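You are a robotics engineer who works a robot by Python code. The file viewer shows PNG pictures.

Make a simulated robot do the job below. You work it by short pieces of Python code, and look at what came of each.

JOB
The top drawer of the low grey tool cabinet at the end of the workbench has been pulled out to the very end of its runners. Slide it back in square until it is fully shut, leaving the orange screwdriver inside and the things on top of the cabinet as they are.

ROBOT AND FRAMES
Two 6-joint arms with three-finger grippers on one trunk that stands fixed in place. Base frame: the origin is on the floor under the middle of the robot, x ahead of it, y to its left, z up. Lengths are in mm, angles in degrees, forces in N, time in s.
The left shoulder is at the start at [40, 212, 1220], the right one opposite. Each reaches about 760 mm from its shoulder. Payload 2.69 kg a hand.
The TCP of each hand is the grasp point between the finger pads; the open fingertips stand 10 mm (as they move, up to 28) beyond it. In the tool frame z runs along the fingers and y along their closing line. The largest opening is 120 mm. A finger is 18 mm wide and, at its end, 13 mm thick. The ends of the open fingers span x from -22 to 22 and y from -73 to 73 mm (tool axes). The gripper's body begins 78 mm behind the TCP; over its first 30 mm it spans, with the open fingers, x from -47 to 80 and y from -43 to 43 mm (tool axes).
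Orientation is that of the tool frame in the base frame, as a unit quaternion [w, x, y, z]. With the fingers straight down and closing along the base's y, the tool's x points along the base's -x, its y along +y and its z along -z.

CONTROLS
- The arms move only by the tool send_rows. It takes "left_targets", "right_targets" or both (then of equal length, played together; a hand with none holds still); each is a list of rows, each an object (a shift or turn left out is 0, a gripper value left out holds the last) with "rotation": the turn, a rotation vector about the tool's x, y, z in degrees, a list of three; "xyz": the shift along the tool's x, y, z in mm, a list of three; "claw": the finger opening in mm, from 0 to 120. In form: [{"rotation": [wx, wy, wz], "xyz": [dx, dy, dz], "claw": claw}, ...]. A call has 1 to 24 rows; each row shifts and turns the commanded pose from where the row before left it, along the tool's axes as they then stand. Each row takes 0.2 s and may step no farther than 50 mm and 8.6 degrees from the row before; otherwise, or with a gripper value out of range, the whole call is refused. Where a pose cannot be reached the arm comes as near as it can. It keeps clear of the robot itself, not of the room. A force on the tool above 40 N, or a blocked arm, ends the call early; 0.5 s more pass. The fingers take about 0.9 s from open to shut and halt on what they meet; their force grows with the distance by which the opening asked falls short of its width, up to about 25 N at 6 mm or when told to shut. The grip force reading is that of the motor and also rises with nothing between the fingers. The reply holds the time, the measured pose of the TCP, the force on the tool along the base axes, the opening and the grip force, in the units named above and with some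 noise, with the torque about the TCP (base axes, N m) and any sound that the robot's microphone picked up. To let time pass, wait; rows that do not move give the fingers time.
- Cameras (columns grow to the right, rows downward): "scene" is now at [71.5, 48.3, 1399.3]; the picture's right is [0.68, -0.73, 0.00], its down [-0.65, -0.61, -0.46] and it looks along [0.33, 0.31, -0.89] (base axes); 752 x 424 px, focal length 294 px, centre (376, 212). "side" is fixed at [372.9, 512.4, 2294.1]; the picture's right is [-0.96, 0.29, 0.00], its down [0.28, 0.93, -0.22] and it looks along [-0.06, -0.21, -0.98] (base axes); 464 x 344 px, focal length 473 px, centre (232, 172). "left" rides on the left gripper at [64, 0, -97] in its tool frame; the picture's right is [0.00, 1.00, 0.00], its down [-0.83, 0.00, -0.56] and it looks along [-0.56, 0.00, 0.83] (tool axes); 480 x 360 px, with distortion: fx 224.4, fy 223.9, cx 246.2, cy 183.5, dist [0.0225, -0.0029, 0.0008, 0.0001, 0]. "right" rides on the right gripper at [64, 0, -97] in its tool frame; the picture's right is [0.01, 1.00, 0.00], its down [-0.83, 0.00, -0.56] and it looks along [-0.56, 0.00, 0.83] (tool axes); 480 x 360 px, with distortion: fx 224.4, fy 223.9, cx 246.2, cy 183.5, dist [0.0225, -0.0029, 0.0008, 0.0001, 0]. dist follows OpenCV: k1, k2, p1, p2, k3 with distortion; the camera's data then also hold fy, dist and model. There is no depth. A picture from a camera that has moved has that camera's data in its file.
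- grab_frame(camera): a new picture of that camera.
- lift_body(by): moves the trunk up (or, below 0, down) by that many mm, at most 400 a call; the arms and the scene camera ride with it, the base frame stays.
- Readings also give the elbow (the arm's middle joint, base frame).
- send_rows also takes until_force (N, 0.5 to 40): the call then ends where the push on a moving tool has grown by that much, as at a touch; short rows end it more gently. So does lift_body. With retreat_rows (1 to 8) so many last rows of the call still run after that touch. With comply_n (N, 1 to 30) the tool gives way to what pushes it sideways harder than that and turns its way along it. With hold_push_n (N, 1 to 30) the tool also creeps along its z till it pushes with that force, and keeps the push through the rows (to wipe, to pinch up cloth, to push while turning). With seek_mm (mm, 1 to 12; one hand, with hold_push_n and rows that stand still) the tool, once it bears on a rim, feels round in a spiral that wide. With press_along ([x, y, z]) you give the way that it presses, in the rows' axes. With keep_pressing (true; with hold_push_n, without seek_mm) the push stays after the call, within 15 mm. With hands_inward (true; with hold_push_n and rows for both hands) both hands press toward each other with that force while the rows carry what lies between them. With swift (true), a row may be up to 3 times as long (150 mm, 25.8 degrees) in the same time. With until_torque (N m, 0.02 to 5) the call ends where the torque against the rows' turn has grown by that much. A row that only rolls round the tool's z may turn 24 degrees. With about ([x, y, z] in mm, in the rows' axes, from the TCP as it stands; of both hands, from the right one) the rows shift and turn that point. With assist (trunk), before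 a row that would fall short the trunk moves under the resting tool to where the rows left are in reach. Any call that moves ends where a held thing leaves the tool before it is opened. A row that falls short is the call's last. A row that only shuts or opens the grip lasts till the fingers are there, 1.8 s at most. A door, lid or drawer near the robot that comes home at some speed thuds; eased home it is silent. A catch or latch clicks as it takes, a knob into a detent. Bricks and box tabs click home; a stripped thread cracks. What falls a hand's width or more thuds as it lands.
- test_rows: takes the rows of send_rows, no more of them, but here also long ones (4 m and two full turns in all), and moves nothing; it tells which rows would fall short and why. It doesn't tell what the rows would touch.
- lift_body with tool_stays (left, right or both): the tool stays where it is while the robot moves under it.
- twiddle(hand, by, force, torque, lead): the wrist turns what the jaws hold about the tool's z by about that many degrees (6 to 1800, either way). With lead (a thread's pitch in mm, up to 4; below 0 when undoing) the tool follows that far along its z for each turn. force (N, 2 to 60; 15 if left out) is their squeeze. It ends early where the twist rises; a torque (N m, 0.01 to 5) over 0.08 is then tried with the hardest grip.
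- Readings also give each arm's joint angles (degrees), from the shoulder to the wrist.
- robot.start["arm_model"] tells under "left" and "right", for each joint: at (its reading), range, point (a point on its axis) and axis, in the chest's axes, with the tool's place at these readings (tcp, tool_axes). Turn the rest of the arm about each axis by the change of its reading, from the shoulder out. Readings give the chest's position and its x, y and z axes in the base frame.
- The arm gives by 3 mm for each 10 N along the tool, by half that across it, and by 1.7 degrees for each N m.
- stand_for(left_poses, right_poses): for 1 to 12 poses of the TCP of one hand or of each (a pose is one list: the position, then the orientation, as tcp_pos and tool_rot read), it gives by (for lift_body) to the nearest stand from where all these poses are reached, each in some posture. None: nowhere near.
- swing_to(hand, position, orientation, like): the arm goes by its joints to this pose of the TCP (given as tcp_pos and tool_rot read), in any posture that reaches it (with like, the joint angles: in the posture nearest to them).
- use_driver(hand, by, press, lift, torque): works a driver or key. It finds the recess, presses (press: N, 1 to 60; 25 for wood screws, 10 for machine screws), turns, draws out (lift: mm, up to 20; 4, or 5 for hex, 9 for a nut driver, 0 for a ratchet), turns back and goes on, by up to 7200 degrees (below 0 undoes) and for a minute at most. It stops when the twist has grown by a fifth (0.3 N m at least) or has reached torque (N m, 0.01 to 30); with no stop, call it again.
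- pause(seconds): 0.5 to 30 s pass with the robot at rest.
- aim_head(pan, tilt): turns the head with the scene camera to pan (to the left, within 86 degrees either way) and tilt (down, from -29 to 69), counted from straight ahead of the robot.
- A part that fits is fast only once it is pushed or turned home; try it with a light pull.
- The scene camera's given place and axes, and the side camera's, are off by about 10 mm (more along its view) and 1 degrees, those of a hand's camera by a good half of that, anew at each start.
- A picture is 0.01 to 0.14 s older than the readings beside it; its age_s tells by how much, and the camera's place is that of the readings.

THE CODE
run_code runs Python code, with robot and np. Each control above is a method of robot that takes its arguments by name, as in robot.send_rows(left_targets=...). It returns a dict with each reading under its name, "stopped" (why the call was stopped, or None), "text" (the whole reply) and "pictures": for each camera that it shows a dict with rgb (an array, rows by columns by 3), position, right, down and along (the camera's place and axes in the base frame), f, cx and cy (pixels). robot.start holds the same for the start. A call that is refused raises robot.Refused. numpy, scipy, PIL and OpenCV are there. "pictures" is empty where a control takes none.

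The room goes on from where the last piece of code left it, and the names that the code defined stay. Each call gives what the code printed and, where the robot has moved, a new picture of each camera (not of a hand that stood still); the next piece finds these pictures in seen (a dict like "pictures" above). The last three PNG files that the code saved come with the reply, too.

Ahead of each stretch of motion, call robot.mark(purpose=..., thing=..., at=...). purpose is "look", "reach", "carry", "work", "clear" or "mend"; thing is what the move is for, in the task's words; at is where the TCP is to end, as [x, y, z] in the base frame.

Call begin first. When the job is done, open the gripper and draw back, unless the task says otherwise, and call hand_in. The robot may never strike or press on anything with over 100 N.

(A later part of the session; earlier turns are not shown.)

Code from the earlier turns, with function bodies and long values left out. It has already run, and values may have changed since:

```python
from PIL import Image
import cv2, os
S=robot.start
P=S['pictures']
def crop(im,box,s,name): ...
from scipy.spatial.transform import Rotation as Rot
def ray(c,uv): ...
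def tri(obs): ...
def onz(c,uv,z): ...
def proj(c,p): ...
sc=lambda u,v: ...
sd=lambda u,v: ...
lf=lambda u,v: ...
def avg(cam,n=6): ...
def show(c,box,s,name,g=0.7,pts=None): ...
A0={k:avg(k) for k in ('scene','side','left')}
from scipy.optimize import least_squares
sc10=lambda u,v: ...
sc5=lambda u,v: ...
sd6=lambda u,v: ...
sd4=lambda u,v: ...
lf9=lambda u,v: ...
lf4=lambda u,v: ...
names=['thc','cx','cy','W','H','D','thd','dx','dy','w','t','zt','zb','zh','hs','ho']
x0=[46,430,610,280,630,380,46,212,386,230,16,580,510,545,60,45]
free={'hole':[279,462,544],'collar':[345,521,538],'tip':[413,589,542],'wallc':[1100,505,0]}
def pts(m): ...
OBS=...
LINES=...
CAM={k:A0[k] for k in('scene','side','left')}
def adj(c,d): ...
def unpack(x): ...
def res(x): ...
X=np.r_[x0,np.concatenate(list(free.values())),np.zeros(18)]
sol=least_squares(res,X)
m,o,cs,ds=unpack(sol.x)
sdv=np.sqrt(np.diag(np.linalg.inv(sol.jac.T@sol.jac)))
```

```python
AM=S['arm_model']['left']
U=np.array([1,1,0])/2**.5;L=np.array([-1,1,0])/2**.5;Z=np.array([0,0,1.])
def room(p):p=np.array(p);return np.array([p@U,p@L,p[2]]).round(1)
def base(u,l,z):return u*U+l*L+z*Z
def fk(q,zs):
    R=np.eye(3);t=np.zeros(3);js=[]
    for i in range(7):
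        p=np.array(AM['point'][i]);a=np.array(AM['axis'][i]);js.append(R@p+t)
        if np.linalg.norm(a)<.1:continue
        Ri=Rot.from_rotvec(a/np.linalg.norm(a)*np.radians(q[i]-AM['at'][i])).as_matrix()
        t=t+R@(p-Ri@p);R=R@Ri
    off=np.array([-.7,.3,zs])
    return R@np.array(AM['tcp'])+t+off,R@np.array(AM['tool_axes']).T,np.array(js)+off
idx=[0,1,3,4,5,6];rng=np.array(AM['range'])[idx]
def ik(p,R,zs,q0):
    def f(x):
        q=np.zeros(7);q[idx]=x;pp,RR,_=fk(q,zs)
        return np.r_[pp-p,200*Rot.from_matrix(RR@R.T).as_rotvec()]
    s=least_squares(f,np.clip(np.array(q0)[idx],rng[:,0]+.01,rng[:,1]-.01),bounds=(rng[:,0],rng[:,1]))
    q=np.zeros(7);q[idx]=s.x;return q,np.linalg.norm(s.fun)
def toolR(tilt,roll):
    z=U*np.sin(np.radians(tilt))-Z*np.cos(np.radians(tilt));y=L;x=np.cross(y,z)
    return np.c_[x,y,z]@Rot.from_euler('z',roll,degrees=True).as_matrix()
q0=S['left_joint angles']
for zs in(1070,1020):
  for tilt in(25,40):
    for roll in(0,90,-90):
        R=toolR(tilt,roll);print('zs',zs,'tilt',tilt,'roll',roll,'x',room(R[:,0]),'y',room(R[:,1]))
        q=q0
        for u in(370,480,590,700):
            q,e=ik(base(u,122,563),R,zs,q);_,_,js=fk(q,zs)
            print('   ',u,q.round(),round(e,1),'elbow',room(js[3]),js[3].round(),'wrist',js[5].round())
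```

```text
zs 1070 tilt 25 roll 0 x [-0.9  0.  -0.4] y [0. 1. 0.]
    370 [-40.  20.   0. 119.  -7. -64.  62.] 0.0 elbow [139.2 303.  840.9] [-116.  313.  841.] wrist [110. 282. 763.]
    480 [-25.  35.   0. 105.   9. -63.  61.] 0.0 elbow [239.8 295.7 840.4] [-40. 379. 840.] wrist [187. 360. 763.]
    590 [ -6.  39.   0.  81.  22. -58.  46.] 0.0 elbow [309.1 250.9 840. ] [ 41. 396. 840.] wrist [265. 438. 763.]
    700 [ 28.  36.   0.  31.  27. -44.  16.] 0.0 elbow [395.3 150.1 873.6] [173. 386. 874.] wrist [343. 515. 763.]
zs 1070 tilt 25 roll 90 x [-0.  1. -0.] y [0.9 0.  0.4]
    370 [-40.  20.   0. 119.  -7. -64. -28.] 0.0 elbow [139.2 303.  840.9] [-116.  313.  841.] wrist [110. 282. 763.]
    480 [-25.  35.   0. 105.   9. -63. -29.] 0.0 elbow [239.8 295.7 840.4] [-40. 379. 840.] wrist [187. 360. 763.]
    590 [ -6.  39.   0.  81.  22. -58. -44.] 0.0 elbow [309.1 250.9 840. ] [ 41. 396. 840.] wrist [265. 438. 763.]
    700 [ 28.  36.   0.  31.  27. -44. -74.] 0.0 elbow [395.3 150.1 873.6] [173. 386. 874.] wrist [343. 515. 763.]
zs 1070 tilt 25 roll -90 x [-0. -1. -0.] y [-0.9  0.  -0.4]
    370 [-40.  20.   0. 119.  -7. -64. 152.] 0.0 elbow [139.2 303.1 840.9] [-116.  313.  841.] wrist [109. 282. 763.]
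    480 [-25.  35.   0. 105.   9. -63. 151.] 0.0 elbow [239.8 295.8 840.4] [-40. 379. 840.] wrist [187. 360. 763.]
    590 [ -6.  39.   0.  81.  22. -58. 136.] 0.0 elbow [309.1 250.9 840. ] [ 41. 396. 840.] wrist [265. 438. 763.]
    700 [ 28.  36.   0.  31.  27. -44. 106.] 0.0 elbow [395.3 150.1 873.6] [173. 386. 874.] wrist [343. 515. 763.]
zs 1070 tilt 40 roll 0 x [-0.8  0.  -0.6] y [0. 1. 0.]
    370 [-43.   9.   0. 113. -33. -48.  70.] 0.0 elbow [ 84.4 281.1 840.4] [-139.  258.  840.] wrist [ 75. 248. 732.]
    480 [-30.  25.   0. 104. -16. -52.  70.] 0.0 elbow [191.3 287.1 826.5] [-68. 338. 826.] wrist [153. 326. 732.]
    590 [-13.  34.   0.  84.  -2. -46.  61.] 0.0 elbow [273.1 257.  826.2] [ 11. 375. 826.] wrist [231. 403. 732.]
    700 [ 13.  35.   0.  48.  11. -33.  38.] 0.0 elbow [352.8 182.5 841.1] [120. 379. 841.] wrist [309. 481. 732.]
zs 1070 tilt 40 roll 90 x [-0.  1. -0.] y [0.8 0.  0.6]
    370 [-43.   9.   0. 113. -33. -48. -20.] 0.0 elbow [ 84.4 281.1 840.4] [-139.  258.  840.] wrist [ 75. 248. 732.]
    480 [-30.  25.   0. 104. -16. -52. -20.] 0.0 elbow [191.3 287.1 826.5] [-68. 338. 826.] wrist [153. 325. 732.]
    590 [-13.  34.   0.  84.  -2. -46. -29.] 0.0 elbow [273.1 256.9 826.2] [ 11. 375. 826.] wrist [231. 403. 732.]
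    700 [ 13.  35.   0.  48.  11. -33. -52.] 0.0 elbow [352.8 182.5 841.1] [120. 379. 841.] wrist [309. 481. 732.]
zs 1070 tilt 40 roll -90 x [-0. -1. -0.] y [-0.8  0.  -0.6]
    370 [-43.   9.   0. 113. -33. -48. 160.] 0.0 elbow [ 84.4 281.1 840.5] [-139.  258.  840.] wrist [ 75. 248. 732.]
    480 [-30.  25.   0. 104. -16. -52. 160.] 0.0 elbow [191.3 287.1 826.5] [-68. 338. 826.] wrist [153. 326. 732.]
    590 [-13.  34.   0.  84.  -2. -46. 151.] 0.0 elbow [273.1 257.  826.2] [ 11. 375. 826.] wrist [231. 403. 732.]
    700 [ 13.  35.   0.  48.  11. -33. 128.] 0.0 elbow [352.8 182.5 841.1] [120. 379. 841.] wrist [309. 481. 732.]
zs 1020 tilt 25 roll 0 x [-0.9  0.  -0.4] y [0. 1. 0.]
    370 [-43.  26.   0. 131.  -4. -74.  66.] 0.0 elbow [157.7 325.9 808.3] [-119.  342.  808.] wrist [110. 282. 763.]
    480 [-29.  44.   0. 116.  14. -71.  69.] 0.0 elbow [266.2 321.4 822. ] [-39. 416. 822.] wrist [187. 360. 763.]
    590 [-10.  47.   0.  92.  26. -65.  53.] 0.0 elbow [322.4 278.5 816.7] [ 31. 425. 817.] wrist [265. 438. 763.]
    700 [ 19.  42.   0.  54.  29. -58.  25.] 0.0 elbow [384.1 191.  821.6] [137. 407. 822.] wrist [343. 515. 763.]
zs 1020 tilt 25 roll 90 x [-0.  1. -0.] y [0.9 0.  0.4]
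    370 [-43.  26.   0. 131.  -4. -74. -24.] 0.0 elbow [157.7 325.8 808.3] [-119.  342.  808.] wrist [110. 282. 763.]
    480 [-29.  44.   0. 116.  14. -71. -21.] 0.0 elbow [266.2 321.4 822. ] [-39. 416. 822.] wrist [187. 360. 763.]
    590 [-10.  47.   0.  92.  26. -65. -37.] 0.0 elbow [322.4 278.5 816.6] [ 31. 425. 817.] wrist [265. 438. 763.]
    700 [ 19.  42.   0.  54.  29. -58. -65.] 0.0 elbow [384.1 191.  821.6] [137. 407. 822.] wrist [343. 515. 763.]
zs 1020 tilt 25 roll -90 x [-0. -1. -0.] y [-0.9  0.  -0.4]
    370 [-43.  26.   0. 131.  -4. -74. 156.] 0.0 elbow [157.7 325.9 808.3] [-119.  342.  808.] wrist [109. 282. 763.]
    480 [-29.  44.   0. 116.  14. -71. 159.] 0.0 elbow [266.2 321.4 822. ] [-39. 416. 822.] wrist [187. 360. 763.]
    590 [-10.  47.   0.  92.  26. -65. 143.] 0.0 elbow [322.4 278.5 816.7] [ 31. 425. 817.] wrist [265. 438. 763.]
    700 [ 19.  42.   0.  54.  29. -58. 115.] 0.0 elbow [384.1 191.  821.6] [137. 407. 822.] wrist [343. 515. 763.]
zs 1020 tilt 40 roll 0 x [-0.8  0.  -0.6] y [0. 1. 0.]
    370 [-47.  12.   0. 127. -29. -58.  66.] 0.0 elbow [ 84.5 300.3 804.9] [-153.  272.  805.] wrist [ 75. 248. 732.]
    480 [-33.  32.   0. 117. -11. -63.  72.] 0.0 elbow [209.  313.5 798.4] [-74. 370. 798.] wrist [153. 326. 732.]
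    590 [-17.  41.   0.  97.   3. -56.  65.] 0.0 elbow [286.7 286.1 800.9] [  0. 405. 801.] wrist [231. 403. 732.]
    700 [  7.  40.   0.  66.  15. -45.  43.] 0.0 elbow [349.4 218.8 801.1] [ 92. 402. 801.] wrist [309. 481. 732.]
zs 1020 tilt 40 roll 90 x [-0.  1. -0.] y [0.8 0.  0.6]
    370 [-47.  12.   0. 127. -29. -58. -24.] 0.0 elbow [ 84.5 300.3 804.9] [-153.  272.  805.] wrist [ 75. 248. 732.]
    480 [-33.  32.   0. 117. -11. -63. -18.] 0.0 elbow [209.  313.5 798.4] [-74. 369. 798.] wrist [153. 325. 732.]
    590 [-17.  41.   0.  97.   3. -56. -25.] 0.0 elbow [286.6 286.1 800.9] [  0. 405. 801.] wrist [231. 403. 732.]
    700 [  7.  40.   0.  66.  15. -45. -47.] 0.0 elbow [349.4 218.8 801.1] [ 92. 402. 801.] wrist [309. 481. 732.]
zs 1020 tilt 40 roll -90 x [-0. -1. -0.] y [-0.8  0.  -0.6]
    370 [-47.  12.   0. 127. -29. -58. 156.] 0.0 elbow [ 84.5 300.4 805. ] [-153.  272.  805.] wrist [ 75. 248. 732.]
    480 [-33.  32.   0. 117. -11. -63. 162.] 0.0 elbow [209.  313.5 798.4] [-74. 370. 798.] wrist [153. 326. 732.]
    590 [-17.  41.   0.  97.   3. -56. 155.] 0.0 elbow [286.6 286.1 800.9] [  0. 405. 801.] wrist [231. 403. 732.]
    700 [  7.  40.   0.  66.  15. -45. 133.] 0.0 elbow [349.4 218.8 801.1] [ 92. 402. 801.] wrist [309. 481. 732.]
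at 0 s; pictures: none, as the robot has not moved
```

```python
for z in(740,760,780,800):
    print(z,'side corner',room(onz(cs['side'],sd4(882,783)[1],z)),'side front',room(onz(cs['side'],sd4(1336,1003)[1],z)),'scene front',room(onz(cs['scene'],(2,318),z)),room(onz(cs['scene'],(85,316.5),z)),'scene edge',room(onz(cs['scene'],(274,42),z)),room(onz(cs['scene'],(241,185),z)))
print('wall',room(onz(P['right'],(175,0),0)),room(onz(P['right'],(365,210),0)),room(onz(cs['left'],(0,2),0)),'right tcp',room(S['right_tcp_pos']))
def bench_clear(js,zb=775):
    best=1e9
    for a,b in((js[1],js[3]),(js[3],js[5])):
        for s in np.linspace(0,1,15):
            p=room(a+(b-a)*s);d=np.linalg.norm([max(0,208-p[0]),max(0,305-p[1]),max(0,p[2]-zb)]);best=min(best,d)
    return best
def pushR(t,phi):return Rot.from_rotvec(U*np.radians(phi)).as_matrix()@toolR(t,90)
for zs in(1110,1095,1080):
  for t in(35,45,55):
    for phi in(0,15,-15):
        R=pushR(t,phi);q=q0;cl=[];em=0;ws=[]
        for u in np.linspace(395,745,8):
            p=base(u,122,582)-R@np.array([0,13,25.])
            q,e=ik(p,R,zs,q);_,_,js=fk(q,zs);cl.append(bench_clear(js));em=max(em,e);ws.append(js[5])
        print(zs,t,phi,'clear',round(min(cl)),'err',round(em,1),'end q',q.round(),'wrist0',ws[0].round())
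show(A0['scene'],(0,0,400,424),3,'a.png')
```

```text
740 side corner [201.1 313.8 740. ] side front [191.6 715.9 740. ] scene front [204.8 767.9 740. ] [203.2 595.5 740. ] scene edge [1142.5  323.4  740. ] [527.7 328.2 740. ]
760 side corner [206.6 311.  760. ] side front [197.2 707.9 760. ] scene front [201.4 744.2 760. ] [199.9 577.1 760. ] scene edge [1110.7  313.2  760. ] [514.5 317.8 760. ]
780 side corner [212.1 308.2 780. ] side front [202.7 700.  780. ] scene front [198.  720.4 780. ] [196.5 558.5 780. ] scene edge [1078.7  303.   780. ] [501.3 307.5 780. ]
800 side corner [217.5 305.5 800. ] side front [208.4 692.  800. ] scene front [194.6 696.6 800. ] [193.3 540.  800. ] scene edge [1046.8  292.7  800. ] [488.1 297.1 800. ]
wall [-282.7 -435.6    0. ] [ 899.4 -437.1    0. ] [-202.9 -444.1    0. ] right tcp [ -27.6 -382.8  798.3]
1110 35 0 clear 89 err 0.0 end q [ 31.  34.   0.  20.  23. -26. -74.] wrist0 [ 86. 259. 776.]
1110 35 15 clear 96 err 4.9 end q [ 38.  29.   0.  12. -13. -29. -53.] wrist0 [121. 223. 769.]
1110 35 -15 clear 81 err 4.8 end q [  30.   38.    0.   12.   73.  -23. -114.] wrist0 [ 51. 294. 769.]
1110 45 0 clear 87 err 0.0 end q [ 22.  32.   0.  29.   4. -17. -51.] wrist0 [ 64. 236. 746.]
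1110 45 15 clear 98 err 0.0 end q [ 33.  27.   0.  13. -37. -20. -28.] wrist0 [ 94. 206. 741.]
1110 45 -15 clear 74 err 0.0 end q [  26.   35.    0.   14.  100.  -12. -138.] wrist0 [ 34. 266. 741.]
1110 55 0 clear 88 err 0.9 end q [  26.   28.    0.   12. -112.   -9.   61.] wrist0 [ 46. 218. 712.]
1110 55 15 clear 104 err 5.0 end q [ 29.  25.   0.  12. -81. -18.  16.] wrist0 [ 69. 194. 708.]
1110 55 -15 clear 76 err 6.7 end q [  20.   31.    0.   20. -164.   -7.  129.] wrist0 [ 22. 242. 708.]
1095 35 0 clear 79 err 0.0 end q [ 24.  36.   0.  35.  21. -34. -67.] wrist0 [ 86. 259. 776.]
1095 35 15 clear 83 err 0.0 end q [ 32.  30.   0.  26.  -8. -38. -56.] wrist0 [121. 223. 769.]
1095 35 -15 clear 76 err 0.0 end q [ 23.  39.   0.  26.  61. -27. -95.] wrist0 [ 51. 294. 769.]
1095 45 0 clear 75 err 0.0 end q [ 17.  33.   0.  40.   5. -24. -49.] wrist0 [ 64. 236. 746.]
1095 45 15 clear 84 err 0.0 end q [ 23.  29.   0.  35. -20. -32. -41.] wrist0 [ 94. 206. 741.]
1095 45 -15 clear 67 err 0.0 end q [ 15.  37.   0.  35.  52. -14. -83.] wrist0 [ 34. 266. 741.]
1095 55 0 clear 76 err 0.0 end q [ 16.  30.   0.  34. -39. -13.  -8.] wrist0 [ 46. 218. 712.]
1095 55 15 clear 91 err 0.0 end q [ 21.  26.   0.  29. -53. -23. -10.] wrist0 [ 69. 194. 708.]
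1095 55 -15 clear 66 err 0.0 end q [  15.   33.    0.   29. -155.   -2.  122.] wrist0 [ 22. 242. 708.]
1080 35 0 clear 70 err 0.0 end q [ 20.  37.   0.  43.  21. -39. -63.] wrist0 [ 86. 259. 776.]
1080 35 15 clear 70 err 0.0 end q [ 27.  31.   0.  38.  -4. -45. -57.] wrist0 [121. 223. 769.]
1080 35 -15 clear 71 err 0.0 end q [ 18.  41.   0.  38.  54. -31. -83.] wrist0 [ 51. 294. 769.]
1080 45 0 clear 64 err 0.0 end q [ 14.  35.   0.  48.   6. -29. -48.] wrist0 [ 64. 236. 746.]
1080 45 15 clear 72 err 0.0 end q [ 19.  30.   0.  44. -16. -38. -44.] wrist0 [ 94. 206. 741.]
1080 45 -15 clear 60 err 0.0 end q [ 11.  39.   0.  44.  40. -18. -67.] wrist0 [ 34. 266. 741.]
1080 55 0 clear 63 err 0.0 end q [ 12.  32.   0.  44. -25. -19. -19.] wrist0 [ 46. 218. 712.]
1080 55 15 clear 79 err 0.0 end q [ 16.  28.   0.  41. -39. -28. -22.] wrist0 [ 69. 194. 708.]
1080 55 -15 clear 56 err 0.0 end q [ 10.  34.   0.  41. -11.  -6. -18.] wrist0 [ 22. 242. 708.]
at 0 s; pictures: a.png
```

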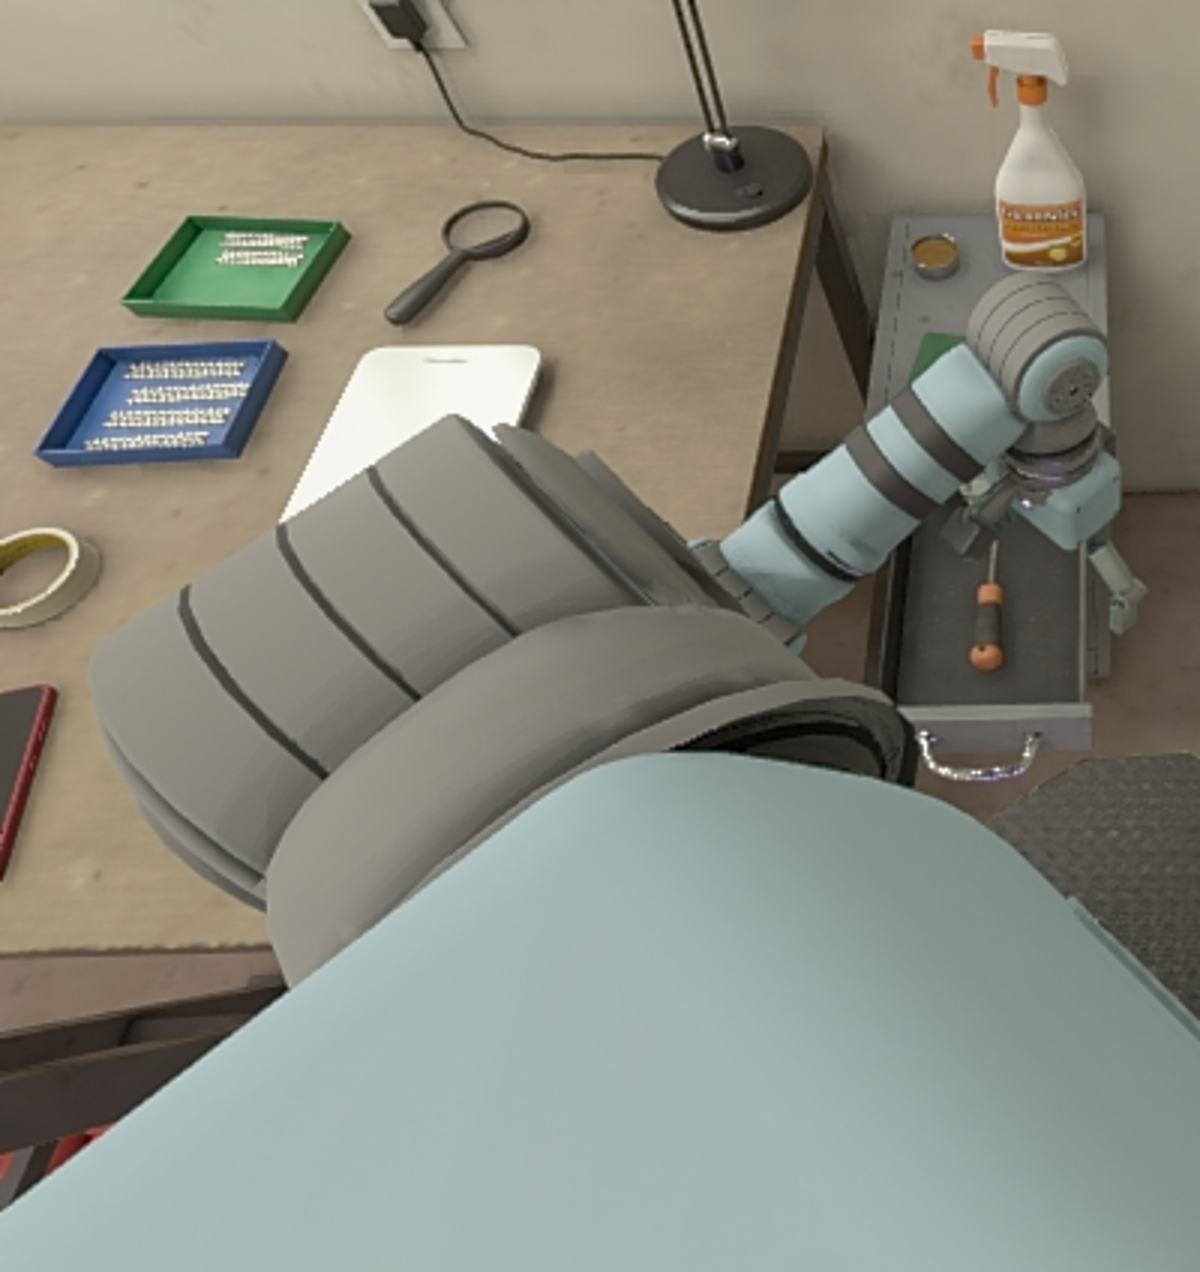

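```python
A0['right']=avg('right')
print([room(onz(cs['side'],uv,0)) for uv in[(130,237.5),(266,5),(80,324)]],[room(onz(cs['scene'],uv,0)) for uv in[(440.5,163.5),(458,290)]])
print([room(onz(cs['left'],uv,0)) for uv in[(0,1),(200,157),(280,220)]])
show(A0['right'],(0,0,480,360),2,'a.png',g=1)
show(A0['side'],(120,0,280,110),7,'b.png',g=1)
show(A0['scene'],(520,330,752,424),5,'c.png',g=1)
```

```text
[array([ 688.4, -436.4,    0. ]), array([-735.9, -431.3,    0. ]), array([1141.8, -435.6,    0. ])] [array([1141.8, -432.1,    0. ]), array([ 402.1, -419.2,    0. ])]
[array([-203.5, -441.2,    0. ]), array([ 584.8, -432.4,    0. ]), array([1144.7, -427.9,    0. ])]
at 0 s; pictures: a.png, b.png, c.png
```

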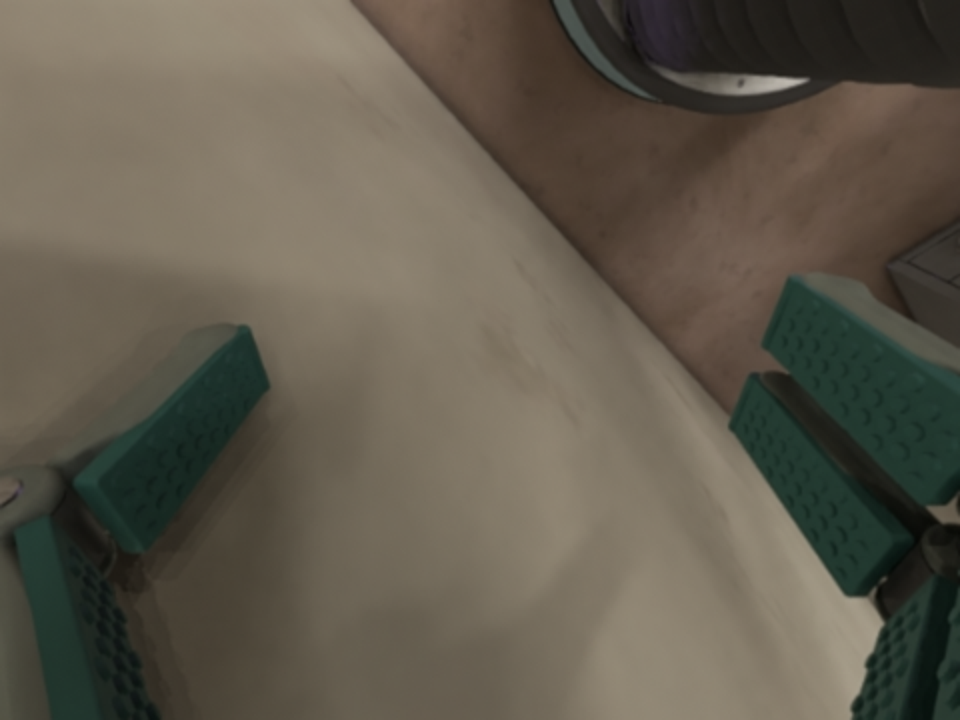

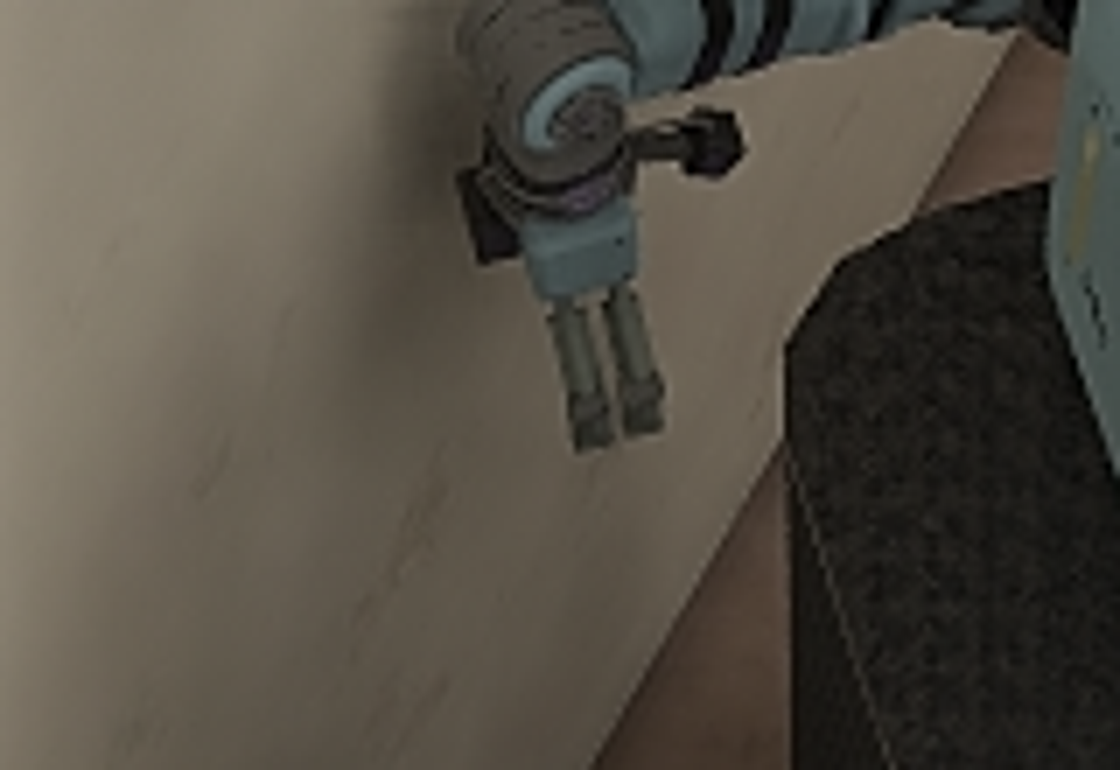

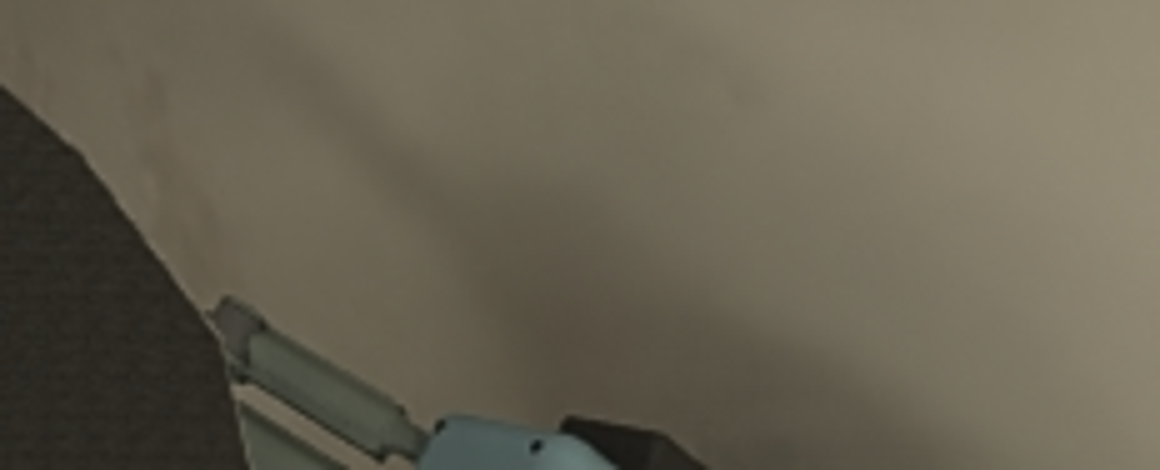

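```python
from scipy.spatial.transform import Slerp
def Rq(q):w,x,y,z=q;return Rot.from_quat([x,y,z,w]).as_matrix()
def qR(R):x,y,z,w=Rot.from_matrix(R).as_quat();return [w,x,y,z]
def rows_from(p,R,poses,claws=None):
    out=[];p=np.array(p,float)
    for i,(pp,RR) in enumerate(poses):
        r={'xyz':[float(v) for v in R.T@(pp-p)],'rotation':[float(v) for v in np.degrees(Rot.from_matrix(R.T@RR).as_rotvec())]}
        if claws is not None:r['claw']=float(claws[i])
        out.append(r);p,R=pp,RR
    return out
def ease(n):
    w=np.minimum(np.minimum(np.arange(n)+.7,n-np.arange(n)-.3),2.5);return np.cumsum(w)/w.sum()
def line(p0,R0,p1,R1,n):
    sl=Slerp([0,1],Rot.from_matrix([R0,R1]));p0=np.array(p0,float)
    return [(p0+(p1-p0)*s,sl(min(s,1)).as_matrix()) for s in ease(n)]
RP=toolR(40,90);DROP=120
tcp_for=lambda u,l,z:base(u,l,z)-RP@np.array([0,13,25.])
pre=tcp_for(423,122,583)-70*RP[:,2]
p0=np.array(S['left_tcp_pos']);R0=Rq(S['left_tool_rot'])
path=line(p0,R0,pre+DROP*Z,RP,11)
rl=rows_from(p0,R0,path,np.maximum(0,120-20*np.arange(1,12)))
pr=np.array(S['right_tcp_pos']);Rr=Rq(S['right_tool_rot'])
rr=rows_from(pr,Rr,line(pr,Rr,pr+np.array([-8,34,0.]),Rr,11))
print(pre,room(pre))
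print(robot.test_rows(left_targets=rl,right_targets=rr)['text'])
q=q0
for pp,RR in path:
    q,e=ik(pp,RR,1220,q);js=fk(q,1220)[2];print(q.round(),round(e,1),room(js[3]),js[5].round())
q,e=ik(pre,RP,1100,q);js=fk(q,1100)[2];print(q.round(),e,room(js[3]),bench_clear(js))
print(robot.stand_for(left_poses=[list(pre)+qR(RP),list(tcp_for(423,122,583))+qR(RP),list(tcp_for(750,122,583))+qR(RP)]))
```

```text
[162.61801289 335.1520675  647.41798317] [352.  122.  647.4]
every row is in reach
[   2.   32.    0.  115.   33. -114.   12.] 0.0 [313.2 204.2 971.8] [ 302.  325. 1047.]
[  -1.   31.    0.  119.   29. -113.    9.] 0.0 [299.3 212.  967.4] [ 286.  315. 1042.]
[  -7.   29.    0.  124.   22. -111.    4.] 0.0 [275.8 223.4 961.5] [ 261.  300. 1033.]
[ -12.   26.    0.  128.   14. -108.   -2.] 0.0 [248.3 234.7 957.3] [ 234.  286. 1023.]
[ -19.   23.    0.  131.    5. -103.   -8.] 0.0 [216.8 246.1 955.8] [ 207.  274. 1011.]
[-25.  20.   0. 133.  -3. -97. -15.] 0.0 [182.2 257.4 958.5] [179. 263. 998.]
[-32.  16.   0. 134. -10. -88. -20.] 0.0 [146.6 268.5 966.4] [150. 253. 984.]
[-39.  13.   0. 133. -17. -78. -24.] 0.0 [112.9 278.7 979.2] [121. 245. 969.]
[-45.  10.   0. 131. -24. -67. -26.] 0.0 [ 83.7 287.7 995.4] [ 91. 239. 953.]
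[-48.   8.   0. 129. -29. -59. -26.] 0.0 [  67.3  293.  1007.2] [ 71. 236. 941.]
[-50.   8.   0. 128. -31. -56. -25.] 0.0 [  61.4  295.  1012. ] [ 62. 235. 936.]
[-50.   8.   0. 128. -31. -56. -25.] 1.855647975629745e-13 [ 61.4 295.  892. ] 144.10922940603078
{'stopped': None, 'text': 'by: None', 'by': None, 'pictures': {}}
at 0 s; pictures: scene, side
```

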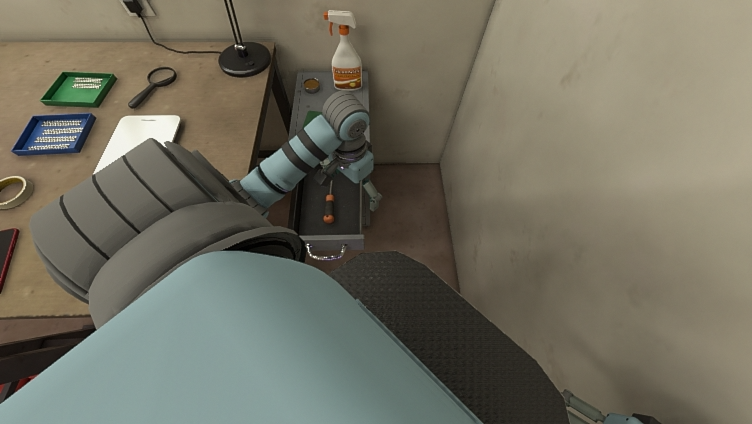

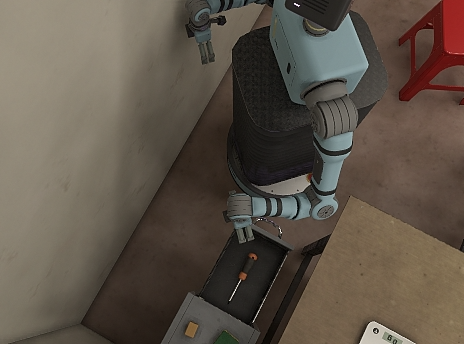

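```python
for t,phi in((40,0),(35,0),(30,0),(25,0),(35,-10)):
    R=pushR(t,phi);f=lambda u:list(base(u,122,583)-R@np.array([0,13,25.]))+qR(R)
    pp=list(base(423,122,583)-R@np.array([0,13,95.]))+qR(R)
    print(t,phi,'pre',robot.stand_for(left_poses=[pp])['by'],[(u,robot.stand_for(left_poses=[f(u)])['by']) for u in(410,423,480,600,736,750)],'all',robot.stand_for(left_poses=[pp,f(423),f(600),f(745)])['by'])
# same arm postures as after the drop, tested at the present trunk height
seq=[(pre+DROP*Z,RP)]+[(tcp_for(u,122,583)+DROP*Z,RP) for u in(420,450,500,550,600,650,700,736,750)]
print(robot.test_rows(left_targets=rows_from(p0,R0,seq))['text'])
```

```text
40 0 pre 0.0 [(410, -100.0), (423, -100.0), (480, -100.0), (600, -200.0), (736, -300.0), (750, -300.0)] all None
35 0 pre 0.0 [(410, -100.0), (423, -100.0), (480, -100.0), (600, -200.0), (736, -300.0), (750, -300.0)] all None
30 0 pre 0.0 [(410, -100.0), (423, -100.0), (480, -100.0), (600, -200.0), (736, -300.0), (750, -300.0)] all None
25 0 pre 0.0 [(410, -100.0), (423, -100.0), (480, -100.0), (600, -200.0), (736, -300.0), (750, -300.0)] all None
35 -10 pre 0.0 [(410, -100.0), (423, -100.0), (480, -100.0), (600, -200.0), (736, -300.0), (750, -300.0)] all None
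every row is in reach
at 0 s; pictures: scene, side
```

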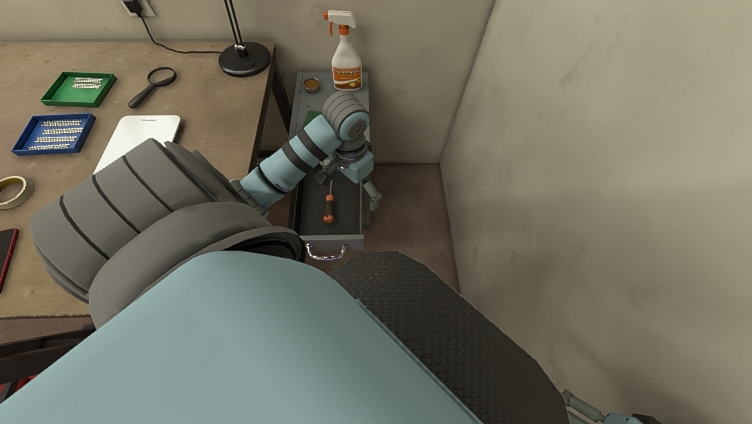

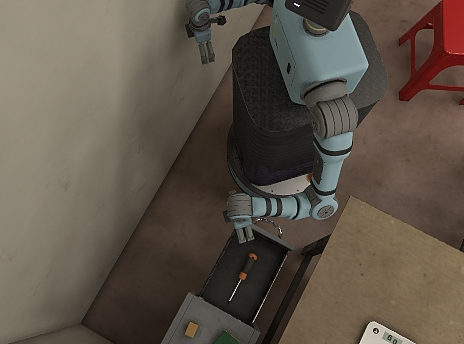

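```python
def brief(r):
    print('stopped',r['stopped'],'t',r['t'],'tcp',r['left_tcp_pos'],room(r['left_tcp_pos']),'F(u,l,z)',room(r['left_force']),'T',r['left_torque'],'open',r['left_opening'],'elbow',room(r['left_elbow']),'chest',r['chest position'])
robot.mark(purpose='reach',thing='top drawer of the tool cabinet',at=[float(v) for v in pre])
r=robot.send_rows(left_targets=rl,right_targets=rr);brief(r);print(r['right_tcp_pos'],r['right_force'])
if r['stopped'] is None and np.linalg.norm(np.array(r['left_tcp_pos'])-pre-DROP*Z)<8:
    r=robot.lift_body(by=-DROP);brief(r)
print(r['text'])
```

```text
stopped None t 2.9 tcp [164.2, 333.8, 768.3] [352.1 119.9 768.3] F(u,l,z) [ 0.  -0.4  0.1] T [-0.06, 0.07, 0.01] open 0.1 elbow [  58.5  293.9 1013.5] chest [-0.7, 0.0, 1219.9]
[244.2, -256.5, 795.5] [0.6, 0.6, 0.7]
stopped None t 4.9 tcp [164.4, 333.2, 650.6] [351.9 119.4 650.6] F(u,l,z) [ 0.4  0.1 -0.7] T [0.03, -0.03, -0.01] open 0.1 elbow [ 60.3 294.1 892.6] chest [0.5, -1.0, 1101.2]
t: 4.9
left_tcp_pos: [164.4, 333.2, 650.6]
left_tool_rot: [0.131, 0.361, 0.868, 0.314]
left_force: [0.2, 0.3, -0.7]
left_torque: [0.03, -0.03, -0.01]
left_opening: 0.1
left_grasp_force: 18.6
left_joint angles: [-49.8, 7.7, 0.0, 129.0, -30.9, -56.5, -25.9]
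left_elbow: [-165.3, 250.6, 892.6]
right_tcp_pos: [243.6, -256.9, 677.8]
right_tool_rot: [0.002, 0.0, 1.0, 0.003]
right_force: [0.5, -0.3, -0.1]
right_torque: [0.01, 0.03, 0.01]
right_opening: 120.2
right_grasp_force: 0.1
right_joint angles: [-10.0, 15.4, 0.0, 127.1, 17.1, -115.3, 10.3]
right_elbow: [16.7, -291.1, 817.0]
trunk travel left (down, up): [-228.0, 270.0]
chest position: [0.5, -1.0, 1101.2]
chest axes: [[1.0, 0.0, 0.0], [0.0, 1.0, 0.0], [0.0, 0.0, 1.0]]
head pan, tilt: [43.2, 62.7]
at 5 s; pictures: scene, right, left, side
```

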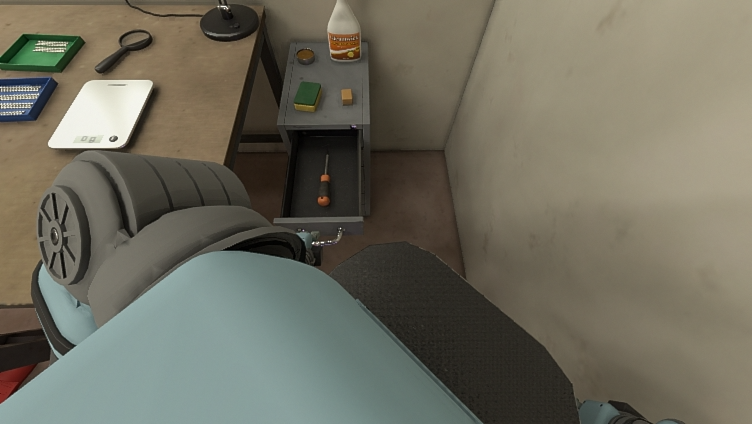

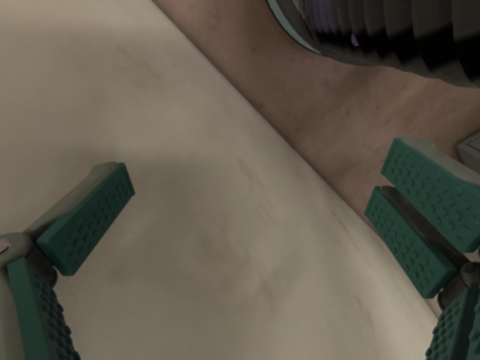

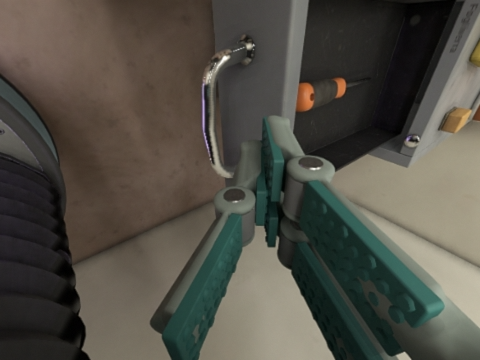

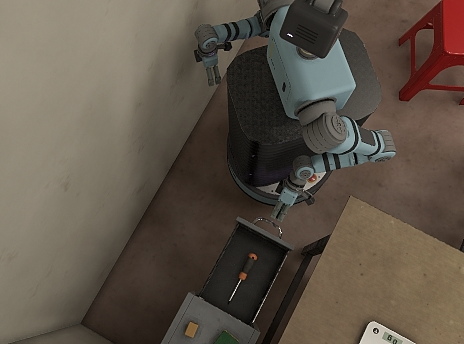

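```python
A1={k:avg(k) for k in('scene','side','left')}
print({k:(v['position'],v['along']) for k,v in A1.items()})
show(A1['left'],(180,0,480,260),5,'a.png')
show(A1['scene'],(260,20,390,260),6,'b.png')
show(A1['side'],(160,190,310,344),8,'c.png')
```

```text
{'scene': (array([  71.4,   48.2, 1280.3]), array([ 0.3345,  0.3143, -0.8884])), 'side': (array([ 372.9,  512.4, 2294.1]), array([-0.0633, -0.2114, -0.9754])), 'left': (array([ 75.3, 337.2, 725.2]), array([ 0.7675, -0.0196, -0.6408]))}
at 5 s; pictures: a.png, b.png, c.png
```

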